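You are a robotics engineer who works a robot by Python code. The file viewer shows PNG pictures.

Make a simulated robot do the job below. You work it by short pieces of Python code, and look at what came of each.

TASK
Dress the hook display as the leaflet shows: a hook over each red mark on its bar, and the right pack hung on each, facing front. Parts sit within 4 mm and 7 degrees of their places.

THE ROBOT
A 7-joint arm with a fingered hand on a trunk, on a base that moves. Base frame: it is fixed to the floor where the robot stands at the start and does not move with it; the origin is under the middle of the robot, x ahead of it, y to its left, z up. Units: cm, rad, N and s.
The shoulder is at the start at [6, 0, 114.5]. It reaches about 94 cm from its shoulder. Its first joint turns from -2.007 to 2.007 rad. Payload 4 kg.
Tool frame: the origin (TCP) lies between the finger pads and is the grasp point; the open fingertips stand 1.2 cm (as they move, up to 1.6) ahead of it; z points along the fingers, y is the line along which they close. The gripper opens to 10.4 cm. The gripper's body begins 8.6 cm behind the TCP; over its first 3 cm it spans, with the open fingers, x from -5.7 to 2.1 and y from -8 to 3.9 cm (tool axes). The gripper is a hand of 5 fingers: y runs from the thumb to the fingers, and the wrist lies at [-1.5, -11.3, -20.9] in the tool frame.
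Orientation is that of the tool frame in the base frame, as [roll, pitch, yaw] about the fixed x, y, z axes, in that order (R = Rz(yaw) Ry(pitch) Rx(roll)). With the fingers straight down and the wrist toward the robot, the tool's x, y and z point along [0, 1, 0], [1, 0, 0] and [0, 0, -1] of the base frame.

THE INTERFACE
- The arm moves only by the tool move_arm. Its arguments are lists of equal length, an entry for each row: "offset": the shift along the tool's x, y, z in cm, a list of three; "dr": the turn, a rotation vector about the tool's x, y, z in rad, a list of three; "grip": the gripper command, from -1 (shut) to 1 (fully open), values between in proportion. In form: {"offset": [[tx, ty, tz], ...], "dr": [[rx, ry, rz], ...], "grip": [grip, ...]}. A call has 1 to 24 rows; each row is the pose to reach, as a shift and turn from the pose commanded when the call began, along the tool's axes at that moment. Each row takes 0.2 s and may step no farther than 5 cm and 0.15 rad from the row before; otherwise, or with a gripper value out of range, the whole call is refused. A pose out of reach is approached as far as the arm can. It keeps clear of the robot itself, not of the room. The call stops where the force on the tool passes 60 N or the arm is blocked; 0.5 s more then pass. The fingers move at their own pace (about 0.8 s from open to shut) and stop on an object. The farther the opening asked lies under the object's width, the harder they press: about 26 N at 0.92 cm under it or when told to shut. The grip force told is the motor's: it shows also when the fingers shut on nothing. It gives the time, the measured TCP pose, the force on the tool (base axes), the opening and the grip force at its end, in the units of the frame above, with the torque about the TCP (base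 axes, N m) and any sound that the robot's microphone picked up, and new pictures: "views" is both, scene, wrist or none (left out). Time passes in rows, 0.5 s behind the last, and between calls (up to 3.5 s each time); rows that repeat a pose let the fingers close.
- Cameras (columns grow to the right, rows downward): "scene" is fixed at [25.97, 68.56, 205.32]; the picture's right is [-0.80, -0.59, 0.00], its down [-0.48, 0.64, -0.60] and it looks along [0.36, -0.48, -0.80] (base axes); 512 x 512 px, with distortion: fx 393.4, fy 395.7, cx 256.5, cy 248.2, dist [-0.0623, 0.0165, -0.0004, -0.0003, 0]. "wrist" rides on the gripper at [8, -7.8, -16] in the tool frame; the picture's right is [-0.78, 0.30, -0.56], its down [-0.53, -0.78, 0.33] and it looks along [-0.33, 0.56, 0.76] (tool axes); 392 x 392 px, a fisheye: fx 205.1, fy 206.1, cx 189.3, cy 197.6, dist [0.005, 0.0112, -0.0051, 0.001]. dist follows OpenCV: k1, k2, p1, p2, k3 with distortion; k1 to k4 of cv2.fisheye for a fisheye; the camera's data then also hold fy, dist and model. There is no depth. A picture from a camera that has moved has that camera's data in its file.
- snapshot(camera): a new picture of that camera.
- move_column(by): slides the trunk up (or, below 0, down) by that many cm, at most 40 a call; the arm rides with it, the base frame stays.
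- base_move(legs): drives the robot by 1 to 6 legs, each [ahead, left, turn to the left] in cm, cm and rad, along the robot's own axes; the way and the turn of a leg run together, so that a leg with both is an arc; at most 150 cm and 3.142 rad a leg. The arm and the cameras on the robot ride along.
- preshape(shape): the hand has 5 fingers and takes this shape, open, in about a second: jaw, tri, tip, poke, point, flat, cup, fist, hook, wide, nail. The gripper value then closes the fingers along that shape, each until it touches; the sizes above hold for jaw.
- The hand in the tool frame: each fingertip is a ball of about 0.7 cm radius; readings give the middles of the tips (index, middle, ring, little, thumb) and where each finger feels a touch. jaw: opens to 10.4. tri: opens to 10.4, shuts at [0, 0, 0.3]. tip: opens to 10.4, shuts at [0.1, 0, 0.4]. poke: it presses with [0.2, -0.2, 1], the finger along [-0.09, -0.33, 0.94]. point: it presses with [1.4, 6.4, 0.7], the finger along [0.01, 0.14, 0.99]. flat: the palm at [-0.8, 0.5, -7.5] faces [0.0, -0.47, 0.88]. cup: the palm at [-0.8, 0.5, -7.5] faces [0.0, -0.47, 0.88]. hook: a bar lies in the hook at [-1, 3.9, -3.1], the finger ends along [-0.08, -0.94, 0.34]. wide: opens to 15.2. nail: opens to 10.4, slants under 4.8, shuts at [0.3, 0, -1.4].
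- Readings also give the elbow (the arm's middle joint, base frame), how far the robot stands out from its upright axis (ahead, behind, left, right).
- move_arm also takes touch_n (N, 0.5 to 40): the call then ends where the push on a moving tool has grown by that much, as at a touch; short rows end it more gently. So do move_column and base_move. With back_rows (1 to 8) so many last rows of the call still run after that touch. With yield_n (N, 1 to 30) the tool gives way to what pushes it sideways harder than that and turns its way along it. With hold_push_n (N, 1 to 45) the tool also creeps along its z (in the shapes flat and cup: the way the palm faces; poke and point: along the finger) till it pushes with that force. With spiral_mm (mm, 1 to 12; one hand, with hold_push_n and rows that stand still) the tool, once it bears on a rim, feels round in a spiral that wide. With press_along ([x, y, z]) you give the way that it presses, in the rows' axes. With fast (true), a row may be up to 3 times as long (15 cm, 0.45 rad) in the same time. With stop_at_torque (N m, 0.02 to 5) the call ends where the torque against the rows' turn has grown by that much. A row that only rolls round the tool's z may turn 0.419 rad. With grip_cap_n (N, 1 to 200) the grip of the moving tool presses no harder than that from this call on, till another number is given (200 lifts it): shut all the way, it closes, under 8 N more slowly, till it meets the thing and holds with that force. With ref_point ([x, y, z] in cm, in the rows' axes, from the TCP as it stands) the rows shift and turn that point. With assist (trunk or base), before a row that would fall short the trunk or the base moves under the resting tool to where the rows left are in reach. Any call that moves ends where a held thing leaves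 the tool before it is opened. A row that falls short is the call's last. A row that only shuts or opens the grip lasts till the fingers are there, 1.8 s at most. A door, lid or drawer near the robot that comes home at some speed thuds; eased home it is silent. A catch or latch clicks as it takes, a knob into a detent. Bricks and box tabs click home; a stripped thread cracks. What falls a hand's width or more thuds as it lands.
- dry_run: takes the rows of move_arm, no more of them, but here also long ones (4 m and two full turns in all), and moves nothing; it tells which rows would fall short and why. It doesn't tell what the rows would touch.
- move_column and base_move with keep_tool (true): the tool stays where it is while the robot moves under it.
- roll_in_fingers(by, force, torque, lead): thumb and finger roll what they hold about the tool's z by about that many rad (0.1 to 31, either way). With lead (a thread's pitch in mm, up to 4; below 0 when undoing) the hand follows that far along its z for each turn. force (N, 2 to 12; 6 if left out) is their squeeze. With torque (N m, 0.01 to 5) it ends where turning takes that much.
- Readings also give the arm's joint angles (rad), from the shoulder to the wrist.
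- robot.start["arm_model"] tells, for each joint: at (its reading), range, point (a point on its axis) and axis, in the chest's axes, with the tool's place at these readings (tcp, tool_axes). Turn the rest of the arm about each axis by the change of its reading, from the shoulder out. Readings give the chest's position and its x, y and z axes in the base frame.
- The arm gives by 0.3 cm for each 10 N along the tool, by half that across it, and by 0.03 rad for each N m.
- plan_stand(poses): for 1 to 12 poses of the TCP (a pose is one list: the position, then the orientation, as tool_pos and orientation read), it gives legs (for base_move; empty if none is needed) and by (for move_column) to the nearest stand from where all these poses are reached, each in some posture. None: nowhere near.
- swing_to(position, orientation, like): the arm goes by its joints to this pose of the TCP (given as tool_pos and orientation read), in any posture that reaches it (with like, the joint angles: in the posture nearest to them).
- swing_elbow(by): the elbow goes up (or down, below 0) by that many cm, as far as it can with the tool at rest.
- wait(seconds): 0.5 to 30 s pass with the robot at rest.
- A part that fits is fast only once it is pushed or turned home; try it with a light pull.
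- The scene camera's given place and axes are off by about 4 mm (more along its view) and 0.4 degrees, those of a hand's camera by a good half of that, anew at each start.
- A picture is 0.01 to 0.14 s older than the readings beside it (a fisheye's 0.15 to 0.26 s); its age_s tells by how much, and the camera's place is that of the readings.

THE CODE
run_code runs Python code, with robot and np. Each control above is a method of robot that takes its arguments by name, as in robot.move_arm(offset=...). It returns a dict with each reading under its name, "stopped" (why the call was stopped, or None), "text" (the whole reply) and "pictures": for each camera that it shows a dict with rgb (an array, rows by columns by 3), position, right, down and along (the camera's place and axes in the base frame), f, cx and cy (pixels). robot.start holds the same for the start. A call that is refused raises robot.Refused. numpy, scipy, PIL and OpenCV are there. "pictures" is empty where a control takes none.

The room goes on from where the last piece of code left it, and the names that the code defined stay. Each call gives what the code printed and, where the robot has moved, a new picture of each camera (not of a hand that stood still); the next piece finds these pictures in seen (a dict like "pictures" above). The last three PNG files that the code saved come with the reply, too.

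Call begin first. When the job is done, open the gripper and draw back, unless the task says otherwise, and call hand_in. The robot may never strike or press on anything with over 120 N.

Request:
begin()

```text
The code runs in /workdir/runs/start0.
time_s: 0.0
tool_pos: [31.66, -29.55, 129.36]
orientation: [3.142, 0.0, 1.57]
ft_force: [-0.3, 0.4, 0.2]
ft_torque: [0.0, -0.01, 0.03]
finger_gap: 10.37
grip_force: 0.1
shape: jaw
fingertips: [[0.61, 5.85, 0.3], [-1.12, 5.89, 0.42], [-2.85, 5.89, 0.0], [-4.33, 5.62, -1.88], [-0.05, -5.87, 0.2]]
joint angles: [1.227, -0.026, 0.084, 1.574, 0.6, 1.339, -1.21]
elbow: [5.79, 0.99, 149.5]
trunk travel left (down, up): [-72.5, 26.5]
robot x, y, heading: [-0.02, 0.11, 0.002]
stands out: [39.2, 27.6, 27.6, 35.9]
chest position: [0.02, 0.05, 114.46]
chest axes: [[1.0, 0.0, -0.0004], [0.0, 1.0, 0.0], [0.0004, 0.0, 1.0]]
at 0 s; pictures: scene, wrist
```

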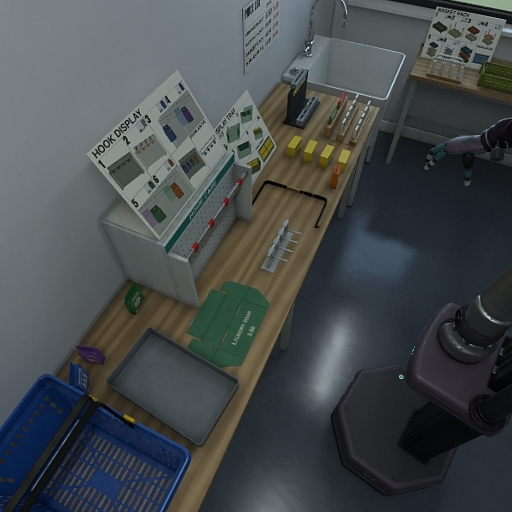

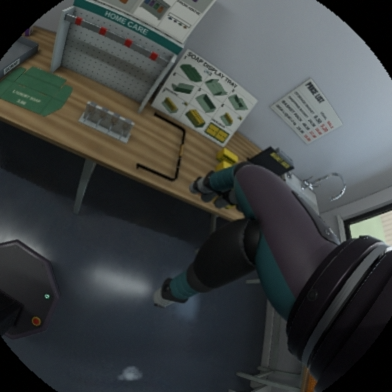

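```python
import numpy as np, cv2
from PIL import Image
print(robot.start.keys())
print(robot.start['arm_model'])
for k,v in robot.start['pictures'].items():
    print(k,{a:b for a,b in v.items() if a!='rgb'})
def crop(p,x0,y0,x1,y1,s,name):
    im=Image.fromarray(p['rgb'][y0:y1,x0:x1]).resize((int((x1-x0)*s),int((y1-y0)*s)),Image.LANCZOS); im.save(name)
P=robot.start['pictures']
crop(P['scene'],70,50,290,270,5,'a.png')
crop(P['scene'],170,120,390,340,5,'b.png')
crop(P['wrist'],0,0,392,392,3,'c.png')
```

```text
dict_keys(['stopped', 'text', 'time_s', 'tool_pos', 'orientation', 'ft_force', 'ft_torque', 'finger_gap', 'grip_force', 'shape', 'fingertips', 'joint angles', 'elbow', 'trunk travel left (down, up)', 'robot x, y, heading', 'stands out', 'chest position', 'chest axes', 'pictures', 'arm_model'])
{'at': [1.22732, -0.02705, 0.0836, 1.57464, 0.60004, 1.33797, -1.20882], 'range': [[-1.95477, 1.95477], [-0.31416, 2.70526], [-2.56563, 2.56563], [0.03491, 2.6529], [-2.86234, 2.86234], [-2.00713, 2.00713], [-3.00197, 3.00197]], 'point': [[5.96, 0.0, -9.99], [5.96, 0.0, 0.01], [5.86, 0.27, 10.51], [5.63, 0.89, 35.0], [10.26, -9.3, 35.26], [20.12, -30.96, 35.82], [24.33, -30.96, 30.23]], 'axis': [[0.0004, 0.0, -1.0], [0.9416, 0.3367, 0.0004], [-0.0095, 0.0254, 0.9996], [0.9102, 0.4141, -0.0019], [0.4141, -0.91, 0.0233], [0.7467, 0.3542, 0.5629], [0.602, -0.0001, -0.7985]], 'slides': [False, False, False, False, False, False, False], 'tcp': [31.47, -29.46, 14.9], 'tool_axes': [[0.0, 1.0, -0.0001], [1.0, 0.0, 0.0002], [0.0002, -0.0001, -1.0]]}
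scene {'position': array([ 25.97,  68.56, 205.32]), 'right': array([-0.8039, -0.5947,  0.    ]), 'down': array([-0.4769,  0.6446, -0.5975]), 'along': array([ 0.3554, -0.4804, -0.8018]), 'f': 393.4, 'cx': 256.5, 'cy': 248.2, 'fy': 395.7, 'dist': array([-0.0623,  0.0165, -0.0004, -0.0003,  0.    ]), 'model': 'radial', 'age_s': 0.087}
wrist {'position': array([ 23.62, -21.52, 145.34]), 'right': array([ 0.2957, -0.7761,  0.5571]), 'down': array([-0.7777, -0.5341, -0.3314]), 'along': array([ 0.5548, -0.3352, -0.7615]), 'f': 205.1, 'cx': 189.3, 'cy': 197.6, 'fy': 206.1, 'dist': array([ 0.005 ,  0.0112, -0.0051,  0.001 ]), 'model': 'fisheye', 'age_s': 0.182}
at 0 s; pictures: a.png, b.png, c.png
```

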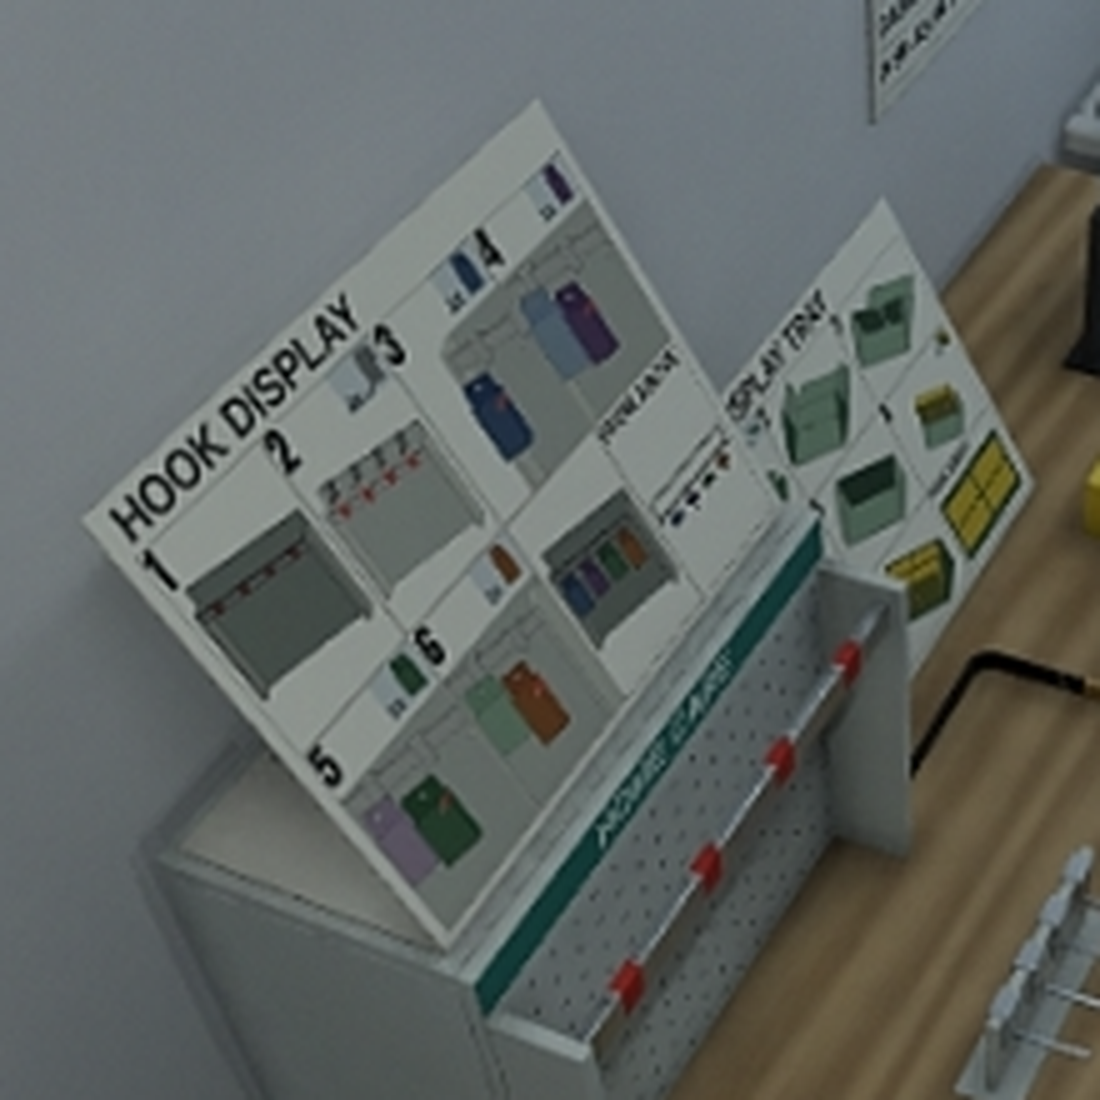

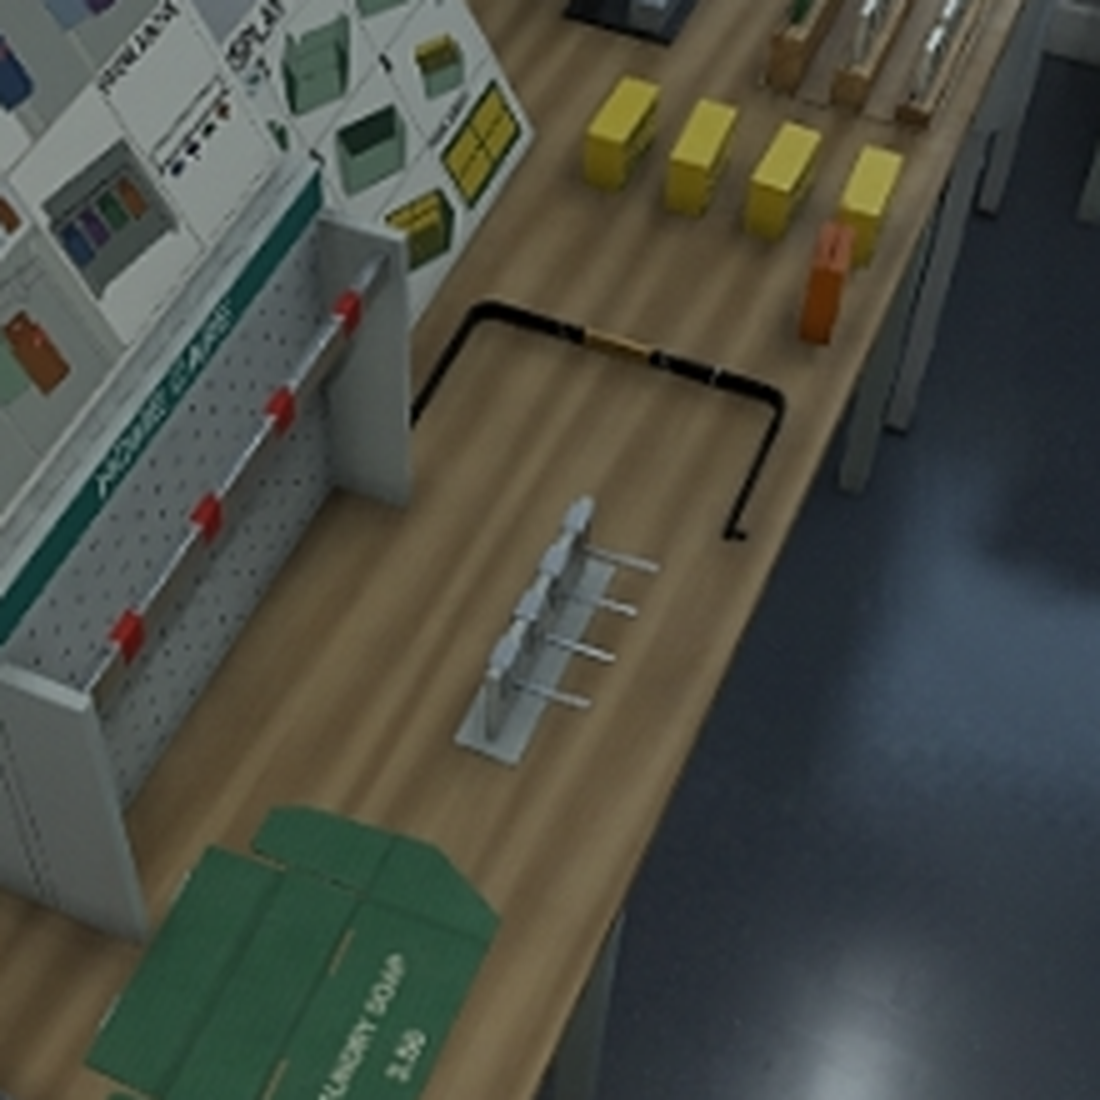

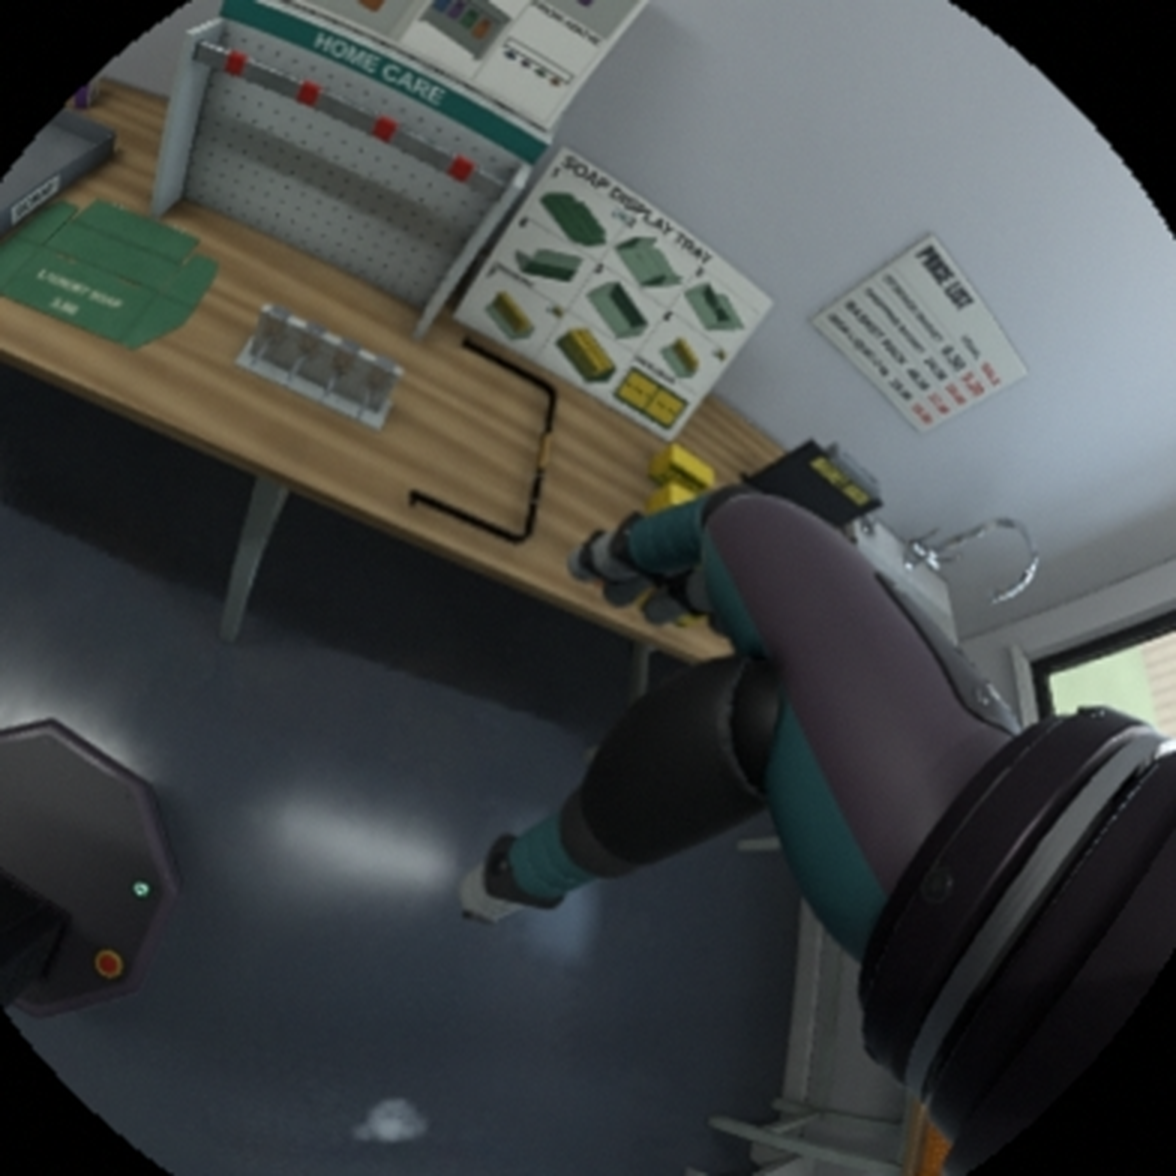

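```python
from scipy.spatial.transform import Rotation as Rot
from scipy.optimize import least_squares
np.set_printoptions(precision=2,suppress=True,linewidth=150)
def K(p): return np.array([[p['f'],0,p['cx']],[0,p['fy'],p['cy']],[0,0,1.]])
def Rc(p):
    M=np.array([p['right'],p['down'],p['along']]).T
    u,s,vt=np.linalg.svd(M); return u@vt
def ray(p,uv):
    pts=np.array(uv,float).reshape(-1,1,2)
    if p['model']=='fisheye':
        xd=(pts[:,0,0]-p['cx'])/p['f']; yd=(pts[:,0,1]-p['cy'])/p['fy']
        td=np.hypot(xd,yd); t=td.copy(); k=p['dist']
        for _ in range(20): t=td/(1+k[0]*t**2+k[1]*t**4+k[2]*t**6+k[3]*t**8)
        s=np.sin(t)/np.maximum(td,1e-9); d=np.c_[xd*s,yd*s,np.cos(t)]
    else:
        n=cv2.undistortPoints(pts,K(p),np.array(p['dist']))[:,0]
        d=np.c_[n,np.ones(len(n))]; d/=np.linalg.norm(d,axis=1)[:,None]
    d=d@Rc(p).T
    return d[0] if np.ndim(uv)==1 else d
def proj(p,X):
    X=np.array(X,float); one=X.ndim==1
    c=(X.reshape(-1,3)-p['position'])@Rc(p)
    if p['model']=='fisheye':
        r=np.hypot(c[:,0],c[:,1]); t=np.arctan2(r,c[:,2]); k=p['dist']
        td=t*(1+k[0]*t**2+k[1]*t**4+k[2]*t**6+k[3]*t**8); s=td/np.maximum(r,1e-9)
        uv=np.c_[p['f']*c[:,0]*s+p['cx'],p['fy']*c[:,1]*s+p['cy']]
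    else:
        x=c[:,0]/c[:,2]; y=c[:,1]/c[:,2]; k1,k2,p1,p2,k3=p['dist']; r2=x*x+y*y
        g=1+k1*r2+k2*r2**2+k3*r2**3
        uv=np.c_[p['f']*(x*g+2*p1*x*y+p2*(r2+2*x*x))+p['cx'],p['fy']*(y*g+p1*(r2+2*y*y)+2*p2*x*y)+p['cy']]
    return uv[0] if one else uv
def onplane(p,uv,val,ax=2):
    d=ray(p,uv); o=np.array(p['position']); t=(val-o[ax])/d[...,ax]
    return o+d*np.expand_dims(t,-1)
def tri(obs):
    A=np.zeros((3,3)); b=np.zeros(3)
    for p,uv in obs:
        d=ray(p,uv); M=np.eye(3)-np.outer(d,d); A+=M; b+=M@p['position']
    X=np.linalg.solve(A,b)
    return X,np.array([np.linalg.norm(proj(p,X)-uv) for p,uv in obs])
S0=P['scene'];W0=P['wrist']
def B(u,v): return (170+(u+.5)/5-.5,120+(v+.5)/5-.5)
def C(u,v): return ((u+.5)/3-.5,(v+.5)/3-.5)
for n,a,b in [('m1',(127,633),(237,63)),('m2',(207,515),(310,94)),('m3',(281,409),(385,129)),('m4',(347,312),(461,168)),('handle end',(735,537),(413,497)),('stand corner',(515,765),(238,360)),('disp foot L',(147,938),(158,215)),('disp foot R',(408,505),(420,335))]:
    print(n,*tri([(S0,B(*a)),(W0,C(*b))]))
```

```text
m1 [ 82.51  22.85 111.18] [1.46 1.32]
m2 [ 84.61  13.03 111.14] [1.61 1.53]
m3 [ 86.57   3.34 111.19] [1.56 1.54]
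m4 [ 88.68  -6.29 111.21] [1.43 1.43]
handle end [ 65.57 -24.84  86.4 ] [0.68 0.77]
stand corner [67.62  2.39 85.88] [0.23 0.24]
disp foot L [80.03 28.65 85.59] [0.19 0.16]
disp foot R [ 88.81 -12.81  85.81] [0.1 0.1]
at 0 s; pictures: none, as the robot has not moved
```

```python
def RR(r): return Rot.from_euler('xyz',r['orientation']).as_matrix()
last=robot.start
R0=RR(last)
CT_R=R0.T@Rc(W0); CT_p=R0.T@(W0['position']-np.array(last['tool_pos']))
print(CT_R,CT_p)
CT_p=np.array([8,-7.8,-16.])
G=1.0
def pose(): return np.array(last['tool_pos'],float),RR(last)
def upd(r,show=True):
    global last
    last=r
    if show: print('t',r['time_s'],'pos',r['tool_pos'],'ori',r['orientation'],'F',r['ft_force'],'gap',r['finger_gap'],'gf',r['grip_force'],'STOP' if r['stopped'] else '',r['stopped'] or '')
    return r
def rows_to(p,R,step=4.0,astep=0.12,p0=None,R0=None):
    if p0 is None: p0,R0=pose()
    d=R0.T@(np.array(p,float)-p0); rv=Rot.from_matrix(R0.T@R).as_rotvec()
    n=int(max(1,np.ceil(np.linalg.norm(d)/step),np.ceil(np.linalg.norm(rv)/astep)))
    return [list(d*(i+1)/n) for i in range(n)],[list(rv*(i+1)/n) for i in range(n)]
def dry(p,R):
    p0,R0=pose()
    d=R0.T@(np.array(p,float)-p0); rv=Rot.from_matrix(R0.T@R).as_rotvec()
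    o,r=rows_to(p,R,8,0.25)
    t=robot.dry_run(offset=o[:24],dr=r[:24],grip=[G]*len(o[:24]))
    print(t['text']); return t
def goto(p,R=None,step=4.0,astep=0.12,grip=None,show=True,**kw):
    global G
    if R is None: R=pose()[1]
    if grip is not None: G=grip
    while True:
        o,r=rows_to(p,R,step,astep)
        more=len(o)>24
        o=o[:24]; r=r[:24]
        res=upd(robot.move_arm(offset=o,dr=r,grip=[G]*len(o),**kw),show and not more)
        if res['stopped'] and more: print('STOP',res['stopped'])
        if res['stopped'] or not more: return res
def campose(cp,target,roll=0):
    a=np.array(target,float)-cp; a/=np.linalg.norm(a)
    r=np.cross(a,[0,0,1.]); r/=np.linalg.norm(r); d=np.cross(a,r)
    M=np.array([r,d,a]).T@Rot.from_rotvec([0,0,roll]).as_matrix()
    R=M@CT_R.T
    return np.array(cp,float)-R@CT_p,R
def eul(R): return Rot.from_matrix(R).as_euler('xyz')
for roll in (0,-0.4,-0.8):
    p,R=campose(np.array([66,4,146.]),[97,11,128],roll); print(roll,p,R[:,2],R[:,1]); dry(p,R)
```

```text
[[-0.78 -0.53 -0.33]
 [ 0.3  -0.78  0.56]
 [-0.56  0.33  0.76]] [  8.02  -8.05 -15.98]
0 [ 80.51   7.68 133.48] [ 0.36  0.65 -0.66] [ 0.91 -0.1   0.4 ]
every row is in reach
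fingertips at the last pose, as now bent (base frame): [[85.6, 7.9, 136.0], [86.1, 6.7, 134.9], [86.3, 5.1, 134.1], [85.7, 2.8, 134.3], [75.0, 8.5, 131.0]]
-0.4 [ 80.87   6.33 133.58] [ 0.31  0.46 -0.83] [0.86 0.23 0.45]
every row is in reach
fingertips at the last pose, as now bent (base frame): [[85.6, 8.4, 136.2], [86.4, 7.0, 135.6], [86.9, 5.4, 135.3], [86.7, 3.2, 136.3], [75.7, 5.2, 130.8]]
-0.8 [ 81.47   5.19 134.16] [ 0.31  0.22 -0.92] [0.76 0.53 0.38]
would fall short: row 8 (row 8: joint 4 at its end (1 is at the shoulder); short by 0.7 cm and 0.0 rad; the last pose is in reach with the trunk moved by 15.0 cm; with assist the robot looks for a place from which the rows are in reach)
fingertips at the last pose, as now bent (base frame): [[85.4, 9.0, 136.1], [86.5, 7.6, 136.1], [87.4, 6.2, 136.4], [87.5, 4.4, 138.1], [76.9, 2.2, 131.7]]
at 0 s; pictures: scene, wrist
```

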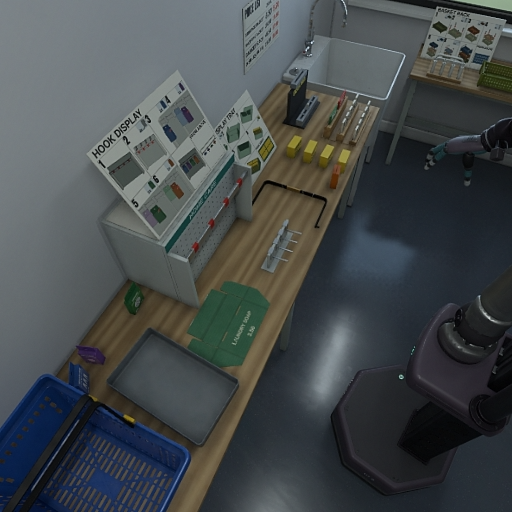

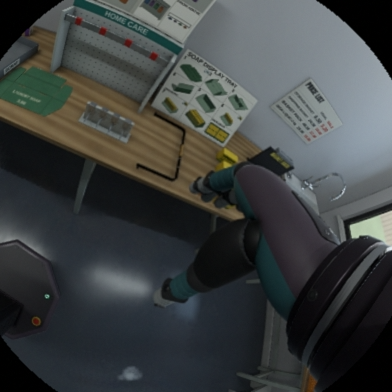

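```python
p,R=campose(np.array([58,2,146.]),[97,11,126],-0.2)
goto(p,R)
def snap(c='wrist'):
    r=robot.snapshot(camera=c); return r['pictures'][c]
def rect(p,target,fov,name=None,N=1000,up=(0,0,1.),gain=1.0):
    # pinhole re-projection, upright
    a=np.array(target,float)-p['position']; a/=np.linalg.norm(a)
    r=np.cross(a,up); r/=np.linalg.norm(r); d=np.cross(a,r)
    f=N/2/np.tan(np.radians(fov/2))
    u,v=np.meshgrid(np.arange(N)-(N-1)/2,np.arange(N)-(N-1)/2)
    D=u[...,None]*r+v[...,None]*d+f*a
    uv=proj(p,p['position']+D.reshape(-1,3)).reshape(N,N,2).astype(np.float32)
    im=cv2.remap(p['rgb'],uv[...,0],uv[...,1],cv2.INTER_CUBIC)
    im=np.clip(im.astype(float)*gain,0,255).astype(np.uint8)
    if name: Image.fromarray(im).save(name)
    return dict(rgb=im,position=p['position'],right=r,down=d,along=a,f=f,fy=f,cx=(N-1)/2,cy=(N-1)/2,dist=np.zeros(5),model='radial')
W1=snap()
V1=rect(W1,[97,11,128],70,'a.png',gain=1.3)
```

```text
t 4.2 pos [73.32, 5.6, 134.16] ori [2.554, -0.502, 1.954] F [0.2, -0.2, 0.2] gap 10.35 gf 0.1
at 4 s; pictures: scene, wrist, a.png
```

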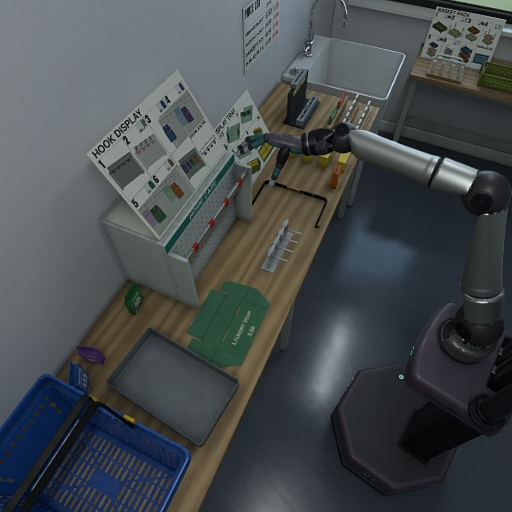

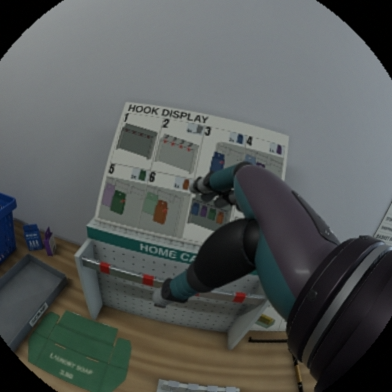

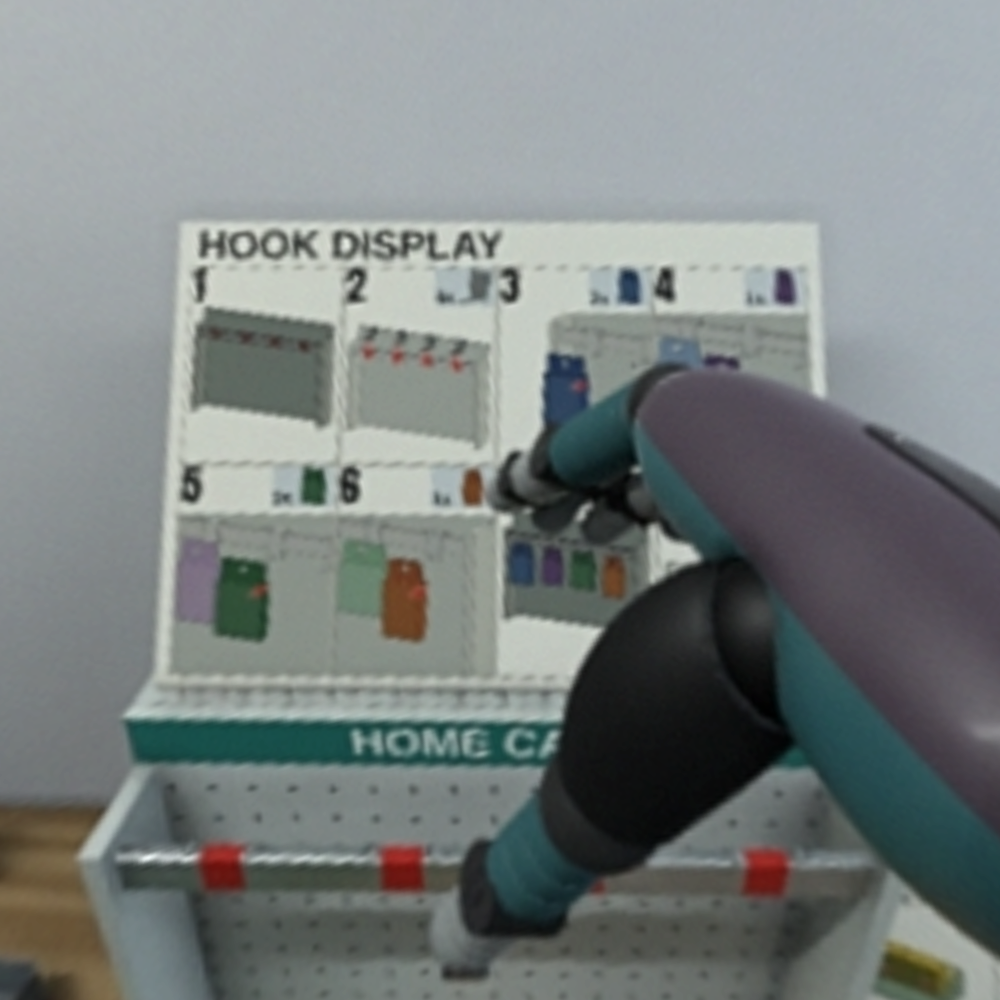

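```python
def A(u,v): return (70+(u+.5)/5-.5,50+(v+.5)/5-.5)
for n,a,b in [('TL',(82,518),(181,222)),('TR',(538,98),(818,224)),('BL',(445,945),(156,680)),('hdrL top',(475,985),(124,718)),('sideL top front',(585,1050),(80,855)),('m1',(627,985),(223,867)),('m2',(707,865),(402,867)),('m4',(848,662),(765,872))]:
    print(n,*tri([(S0,A(*a)),(V1,b)]))
```

```text
TL [102.85  33.65 143.7 ] [1.73 6.12]
TR [112.15  -7.56 143.51] [1.2  6.08]
BL [ 88.17  30.36 118.31] [1.63 8.04]
hdrL top [ 85.61  30.89 117.33] [1.29 6.77]
sideL top front [ 79.24  29.15 114.29] [ 1.85 12.03]
m1 [ 81.96  23.07 111.72] [ 1.69 10.61]
m2 [ 83.95  13.37 112.  ] [ 1.77 11.21]
m4 [ 88.19  -6.07 111.66] [ 1.57 10.12]
at 4 s; pictures: none, as the robot has not moved
```

```python
p,R=campose(np.array([77,-8,146.]),[97,-12,124],-0.2)
print(p,R[:,2]); 
t=dry(p,R)
```

```text
[ 87.19 -10.35 129.53] [ 0.29  0.43 -0.85]
would fall short: row 3 (row 3: joint 4 at its end (1 is at the shoulder); short by 3.7 cm and 0.087 rad; the last pose is in reach with the trunk moved by 10.0 cm; with assist the robot looks for a place from which the rows are in reach)
fingertips at the last pose, as now bent (base frame): [[92.6, -11.9, 130.6], [92.3, -13.3, 129.7], [91.8, -14.9, 129.2], [90.8, -17.0, 130.0], [81.5, -8.6, 128.6]]
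at 4 s; pictures: scene, wrist
```

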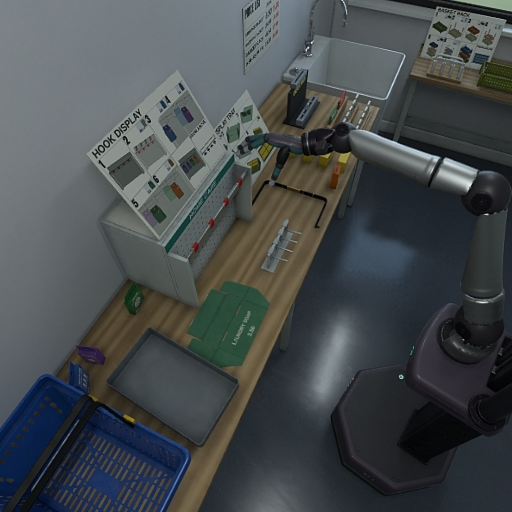

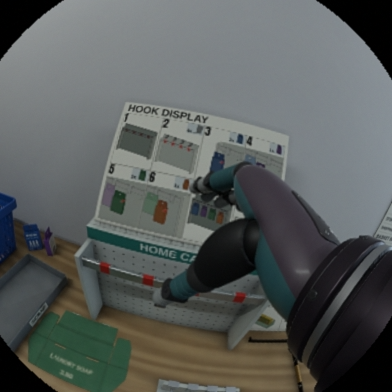

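```python
for uv in [(200,511),(236,415),(295,298),(345,195),(378,108)]:
    print('edge',onplane(S0,uv,85.7))
for uv in [(284,349),(340,218)]:
    print('foot',onplane(S0,uv,0))
for n,uv in [('green',(134,305)),('purple',(93,360)),('blue',(80,385)),('orange',(333,187))]:
    print(n,onplane(S0,uv,85.7))
upd(robot.move_column(by=12))
t=dry(p,R)
if 'every row' in t['text']:
    goto(p,R)
    W2=snap(); V2=rect(W2,[101,4,131],80,'a.png',gain=1.3)
```

```text
edge [40.64 73.25 85.7 ]
edge [47.97 48.84 85.7 ]
edge [55.49  6.18 85.7 ]
edge [ 65.47 -47.84  85.7 ]
edge [  81.96 -114.32   85.7 ]
foot [64.   -8.25  0.  ]
foot [  85.9  -109.68    0.  ]
green [98.49 41.54 85.7 ]
purple [94.51 63.09 85.7 ]
blue [91.52 70.78 85.7 ]
orange [ 71.93 -48.95  85.7 ]
t 6.2 pos [73.31, 5.48, 146.01] ori [2.554, -0.502, 1.954] F [0.8, 0.1, 0.0] gap 10.35 gf 0.1  
every row is in reach
fingertips at the last pose, as now bent (base frame): [[92.8, -11.7, 130.6], [92.5, -13.1, 129.7], [92.1, -14.7, 129.2], [91.0, -16.7, 130.1], [81.7, -8.4, 128.7]]
t 8.1 pos [86.97, -10.41, 129.53] ori [2.966, -0.517, 1.325] F [0.0, -0.1, -0.9] gap 10.35 gf 0.1
at 8 s; pictures: scene, wrist, a.png
```

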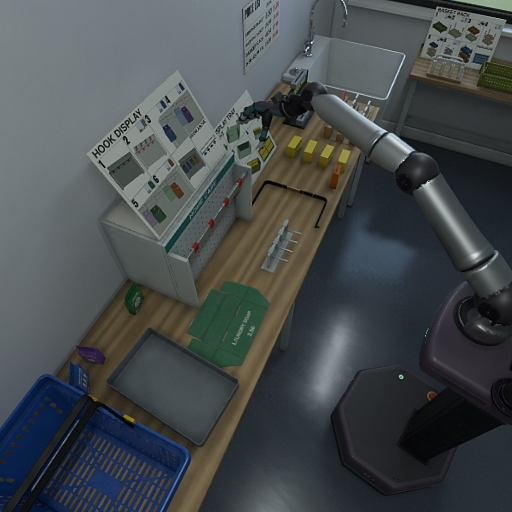

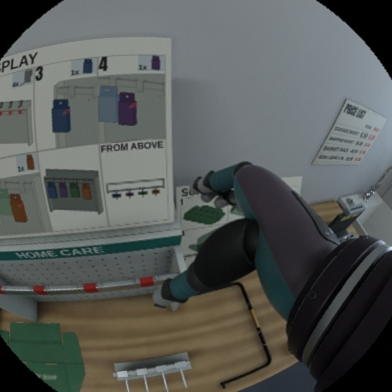

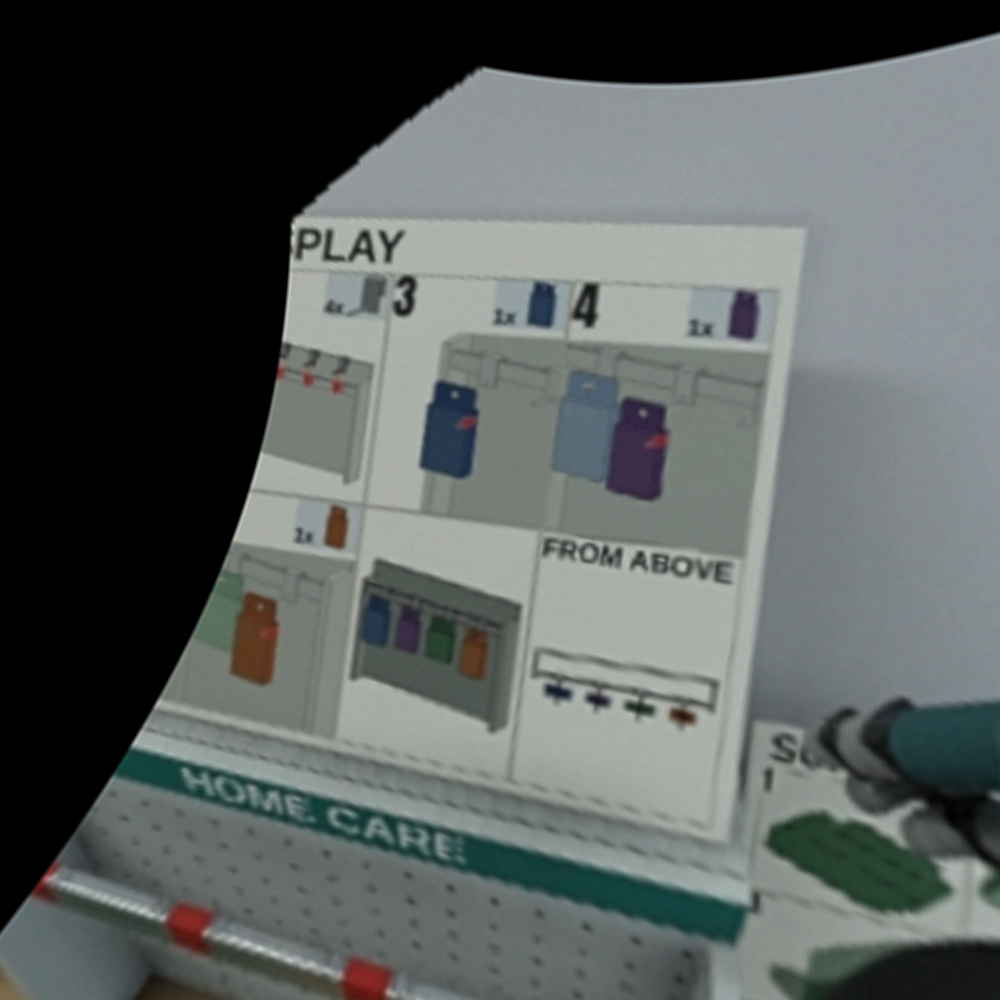

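```python
crop(W2,40,135,180,235,8,'a.png')
crop(W2,0,50,170,150,7,'b.png')
crop(W2,100,330,210,392,10,'c.png')
```

```text
at 8 s; pictures: a.png, b.png, c.png
```

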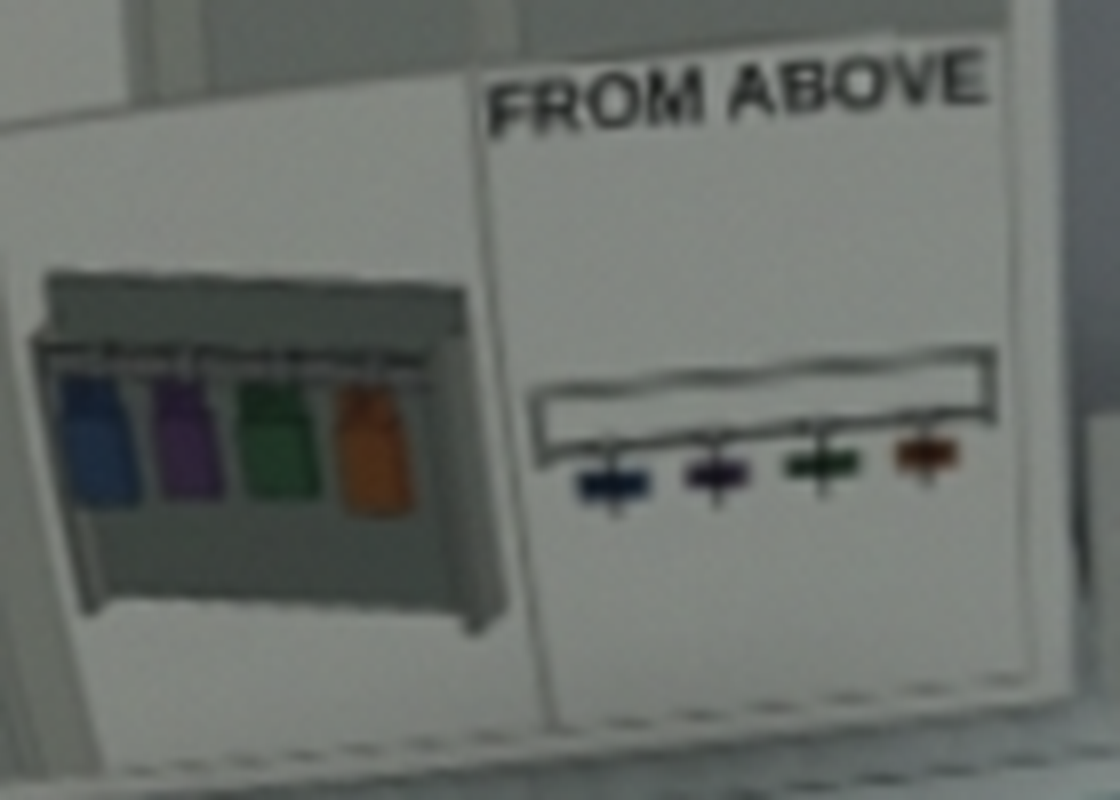

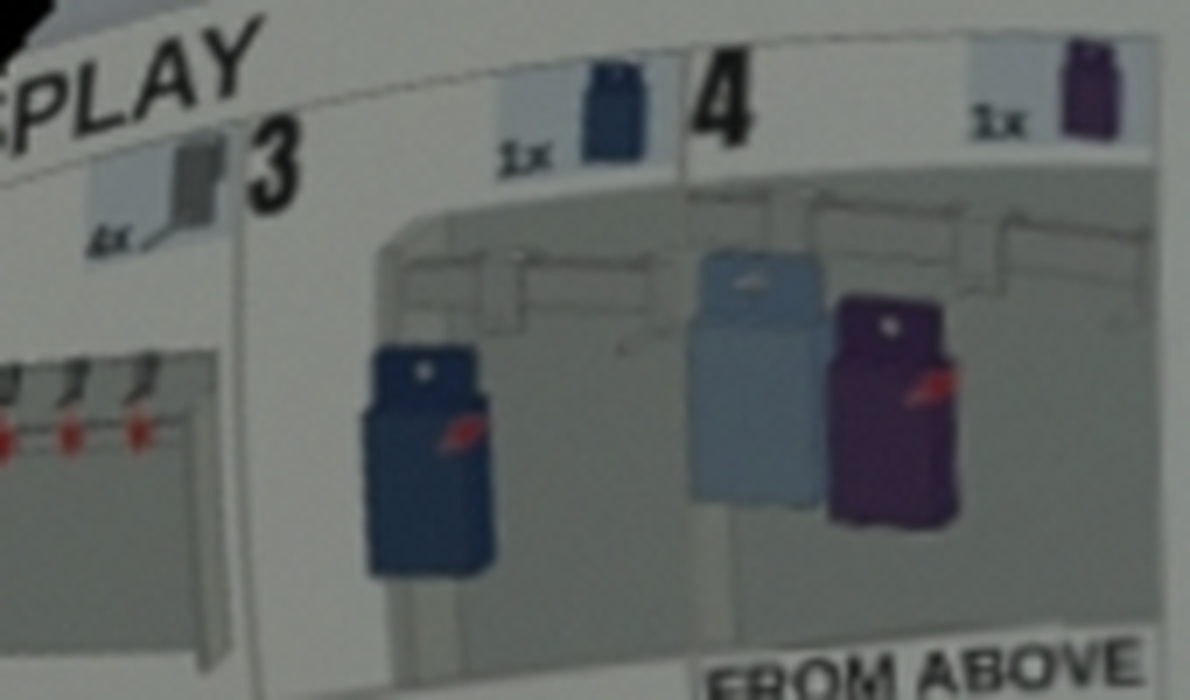

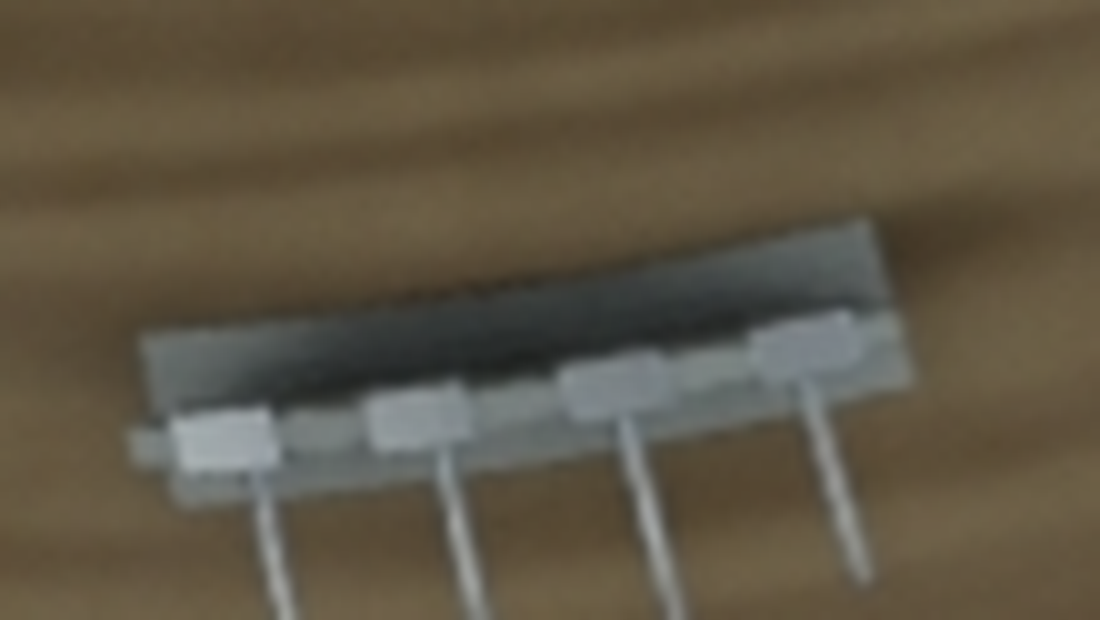

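```python
def chk(p,r=None):
    r=r or last
    R=RR(r); print(R.T@(p['position']-np.array(r['tool_pos'])), Rot.from_matrix(CT_R.T@R.T@Rc(p)).as_rotvec()*1000)
chk(W2); chk(seen['wrist'])
print(last['text'])
ang=np.radians(12.0)
U=np.array([np.cos(ang),np.sin(ang),0]);V=np.array([-np.sin(ang),np.cos(ang),0]);Z=np.array([0,0,1.])
D=np.array([U,V,Z]).T
def w(u,v,z): return D@np.array([u,v,z],float)
def dd(X): return np.array(X)@D
def Rt(pitch=0,yaw=0,roll=0):
    # fingers down, wrist toward robot, in display frame; pitch>0 tips the fingers forward
    Rd=np.array([[0,1,0],[1,0,0],[0,0,-1.]]).T
    return D@Rot.from_euler('z',yaw).as_matrix()@Rot.from_euler('y',-pitch).as_matrix()@Rd@Rot.from_euler('z',roll).as_matrix()
goto(w(62,-8,128),Rt(0.2))
r=upd(robot.base_move(legs=[[10,-2,0.21]]))
print(r['text'])
```

```text
[  7.96  -7.71 -15.98] [-0.16 -2.59  1.02]
[  7.96  -7.71 -15.98] [-0.16 -2.59  1.02]
time_s: 8.1
tool_pos: [86.97, -10.41, 129.53]
orientation: [2.966, -0.517, 1.325]
ft_force: [0.0, -0.1, -0.9]
ft_torque: [-0.03, -0.01, 0.01]
finger_gap: 10.35
grip_force: 0.1
shape: jaw
fingertips: [[0.61, 5.85, 0.3], [-1.12, 5.89, 0.42], [-2.85, 5.89, 0.0], [-4.33, 5.62, -1.88], [-0.05, -5.87, 0.2]]
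joint angles: [0.265, 1.1, 0.023, 0.391, 0.471, 0.824, 0.042]
elbow: [36.2, -8.24, 142.43]
joints allow a turn about the tool's z of: [0.349, -0.349]
trunk travel left (down, up): [-84.5, 14.5]
robot x, y, heading: [-0.02, 0.11, 0.002]
stands out: [93.9, 27.6, 27.6, 27.6]
chest position: [0.31, 0.08, 126.5]
chest axes: [[1.0, 0.0001, -0.0023], [-0.0001, 1.0, 0.0], [0.0023, 0.0, 1.0]]
t 10.3 pos [62.67, 5.17, 128.28] ori [2.939, -0.003, 1.776] F [0.3, 0.0, -0.4] gap 10.35 gf 0.0  
t 11.9 pos [70.31, 17.08, 128.1] ori [2.945, -0.003, 1.989] F [0.6, 0.5, -0.3] gap 10.35 gf 0.0  
time_s: 11.9
tool_pos: [70.31, 17.08, 128.1]
orientation: [2.945, -0.003, 1.989]
ft_force: [0.6, 0.5, -0.3]
ft_torque: [-0.02, 0.04, -0.01]
finger_gap: 10.35
grip_force: 0.0
shape: jaw
fingertips: [[0.61, 5.85, 0.3], [-1.12, 5.89, 0.42], [-2.85, 5.89, 0.0], [-4.33, 5.62, -1.88], [-0.05, -5.87, 0.2]]
joint angles: [0.127, 0.281, 0.168, 1.691, 0.293, 0.354, -0.424]
elbow: [25.69, 1.02, 160.2]
trunk travel left (down, up): [-84.5, 14.5]
robot x, y, heading: [10.42, -0.73, 0.211]
stands out: [70.1, 27.6, 27.6, 27.6]
chest position: [10.31, -0.89, 126.51]
chest axes: [[0.9785, 0.2062, -0.0019], [-0.2062, 0.9785, -0.0006], [0.0017, 0.001, 1.0]]
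at 12 s; pictures: scene, wrist
```

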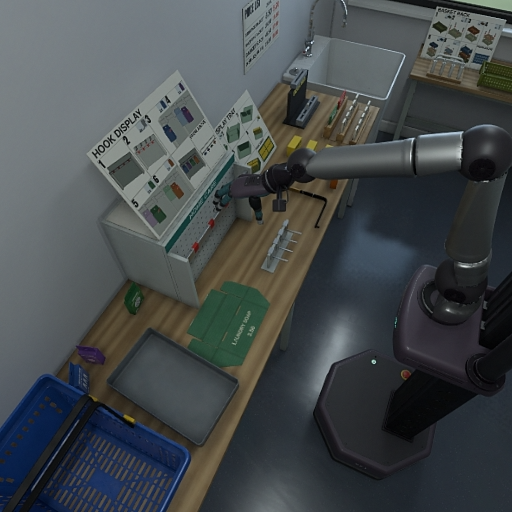

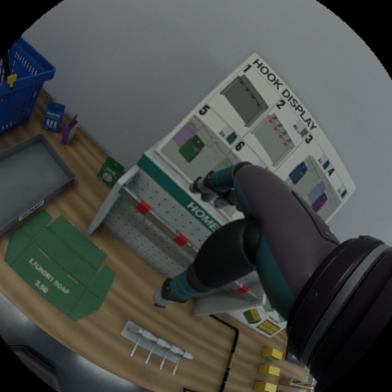

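```python
VS={}
def keep(name):
    p=snap(); p=dict(p); p['rd']=last; VS[name]=p; return p
VS['w0']=dict(W0,rd=robot.start)
goto(w(66,-19,118),Rt(0.0)); upd(robot.move_column(by=-10))
keep('h1'); chk(VS['h1'])
goto(w(66,-22,103),Rt(0.0)); keep('h2'); chk(VS['h2'])
print(last['text'])
rect(VS['h2'],w(68,-19,90),50,'a.png',gain=1.5);
```

```text
t 14.0 pos [68.45, -5.1, 118.12] ori [-3.141, -0.001, 1.778] F [0.1, -0.2, -0.3] gap 10.35 gf 0.1  
t 15.7 pos [68.66, -5.01, 108.47] ori [3.14, -0.001, 1.777] F [0.2, 0.5, 0.4] gap 10.35 gf 0.1  
[  7.87  -7.97 -15.82] [-0.73 -0.1   0.31]
t 16.6 pos [68.79, -7.8, 102.83] ori [-3.141, -0.002, 1.777] F [0.3, -0.8, 0.0] gap 10.35 gf 0.1  
[  7.93  -7.87 -15.91] [ 1.07  1.64 -0.99]
time_s: 16.6
tool_pos: [68.79, -7.8, 102.83]
orientation: [-3.141, -0.002, 1.777]
ft_force: [0.3, -0.8, 0.0]
ft_torque: [0.01, 0.02, 0.02]
finger_gap: 10.35
grip_force: 0.1
shape: jaw
fingertips: [[0.61, 5.85, 0.3], [-1.12, 5.89, 0.42], [-2.85, 5.89, 0.0], [-4.33, 5.62, -1.88], [-0.05, -5.87, 0.2]]
joint angles: [0.703, 0.532, 0.279, 1.78, 0.536, 0.309, -0.969]
elbow: [31.41, -8.28, 146.75]
joints allow a turn about the tool's z of: [3.491, -2.967]
trunk travel left (down, up): [-74.5, 24.5]
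robot x, y, heading: [10.45, -0.74, 0.211]
stands out: [63.6, 27.6, 27.6, 27.6]
chest position: [10.35, -1.01, 116.52]
chest axes: [[0.9785, 0.2062, -0.0013], [-0.2062, 0.9785, 0.0002], [0.0013, 0.0, 1.0]]
at 17 s; pictures: scene, wrist, a.png
```

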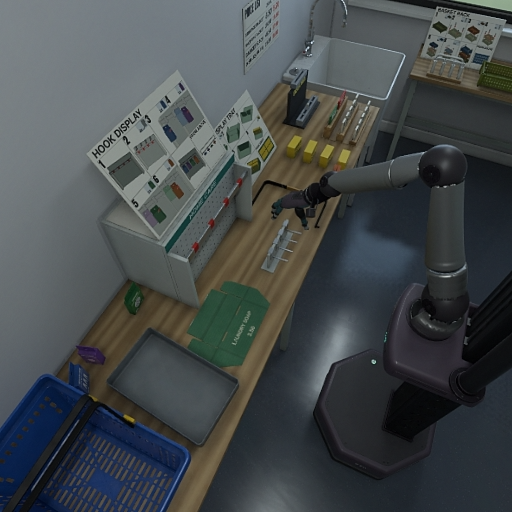

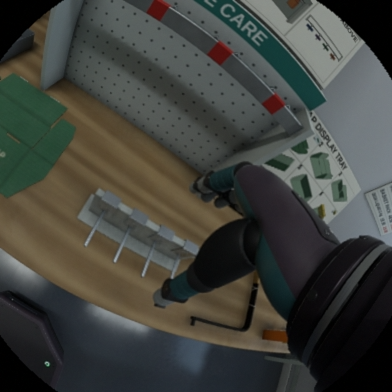

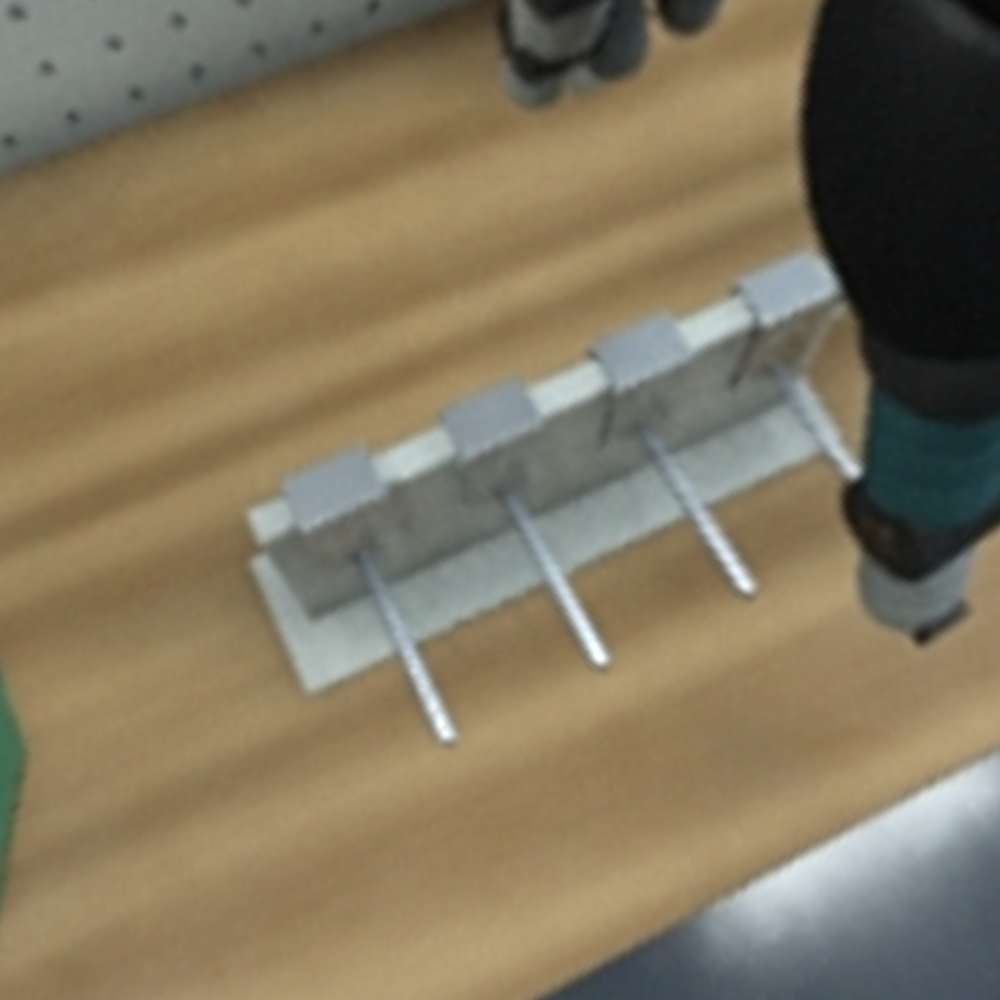

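```python
views={'c1':(w(66,-12,104),Rt(0.5,0.0)),
 'c2':(w(68,-8,106),Rt(0.9,-0.3)),
 'c3':(w(68,-2,104),Rt(0.7,-0.6,0.0)),
 'c4':(w(66,-16,106),Rt(0.6,0.5,0.0)),
 'c5':(w(68,-12,110),Rt(0.9,0.0,0.7)),
 'c6':(w(68,-12,108),Rt(0.9,0.0,-0.6))}
for k,(p,R) in views.items():
    t=robot.dry_run(offset=[list(pose()[1].T@(p-pose()[0]))],dr=[list(Rot.from_matrix(pose()[1].T@R).as_rotvec())],grip=[1])
    print(k,t['text'].split('\n')[0])
    if 'every row' in t['text']:
        goto(p,R); keep(k); chk(VS[k])
def sheet(names,name,s=1.5,nc=3):
    ims=[cv2.resize(VS[k]['rgb'],None,fx=s,fy=s,interpolation=cv2.INTER_CUBIC) for k in names]
    while len(ims)%nc: ims.append(ims[0]*0)
    Image.fromarray(np.vstack([np.hstack(ims[i:i+nc]) for i in range(0,len(ims),nc)])).save(name)
sheet([k for k in views if k in VS],'a.png')
```

```text
c1 every row is in reach
t 18.8 pos [67.16, 1.99, 103.76] ori [2.641, 0.002, 1.78] F [-0.3, -0.1, 0.2] gap 10.35 gf 0.0  
[  8.09  -7.91 -16.04] [ 0.5  -0.76  1.53]
c2 every row is in reach
t 20.5 pos [68.2, 6.3, 106.11] ori [2.239, 0.002, 1.485] F [0.5, -1.0, -0.3] gap 10.35 gf 0.2  
[  8.01  -7.78 -16.02] [-0.16  0.28 -1.64]
c3 every row is in reach
t 22.4 pos [67.03, 12.23, 103.9] ori [2.448, 0.001, 1.18] F [-0.5, 0.3, -0.2] gap 10.35 gf 0.0  
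[  7.99  -7.8  -16.03] [ 0.7   0.31 -0.32]
c4 every row is in reach
t 25.3 pos [67.69, -2.08, 106.13] ori [2.54, 0.004, 2.276] F [0.0, -0.1, 0.1] gap 10.35 gf 0.1  
[  8.11  -7.9  -15.98] [ 2.06 -2.8  -0.57]
c5 every row is in reach
t 27.9 pos [69.09, 2.49, 110.01] ori [2.378, -0.528, 1.3] F [0.1, -0.3, -0.7] gap 10.35 gf 0.0  
[  7.97  -7.86 -16.04] [ 1.89 -1.87 -0.39]
c6 every row is in reach
t 31.4 pos [69.07, 2.36, 107.98] ori [2.33, 0.461, 2.174] F [-0.1, -0.9, 0.4] gap 10.35 gf 0.1  
[  8.15  -7.81 -16.15] [ 0.84 -3.4  -0.77]
at 31 s; pictures: scene, wrist, a.png
```

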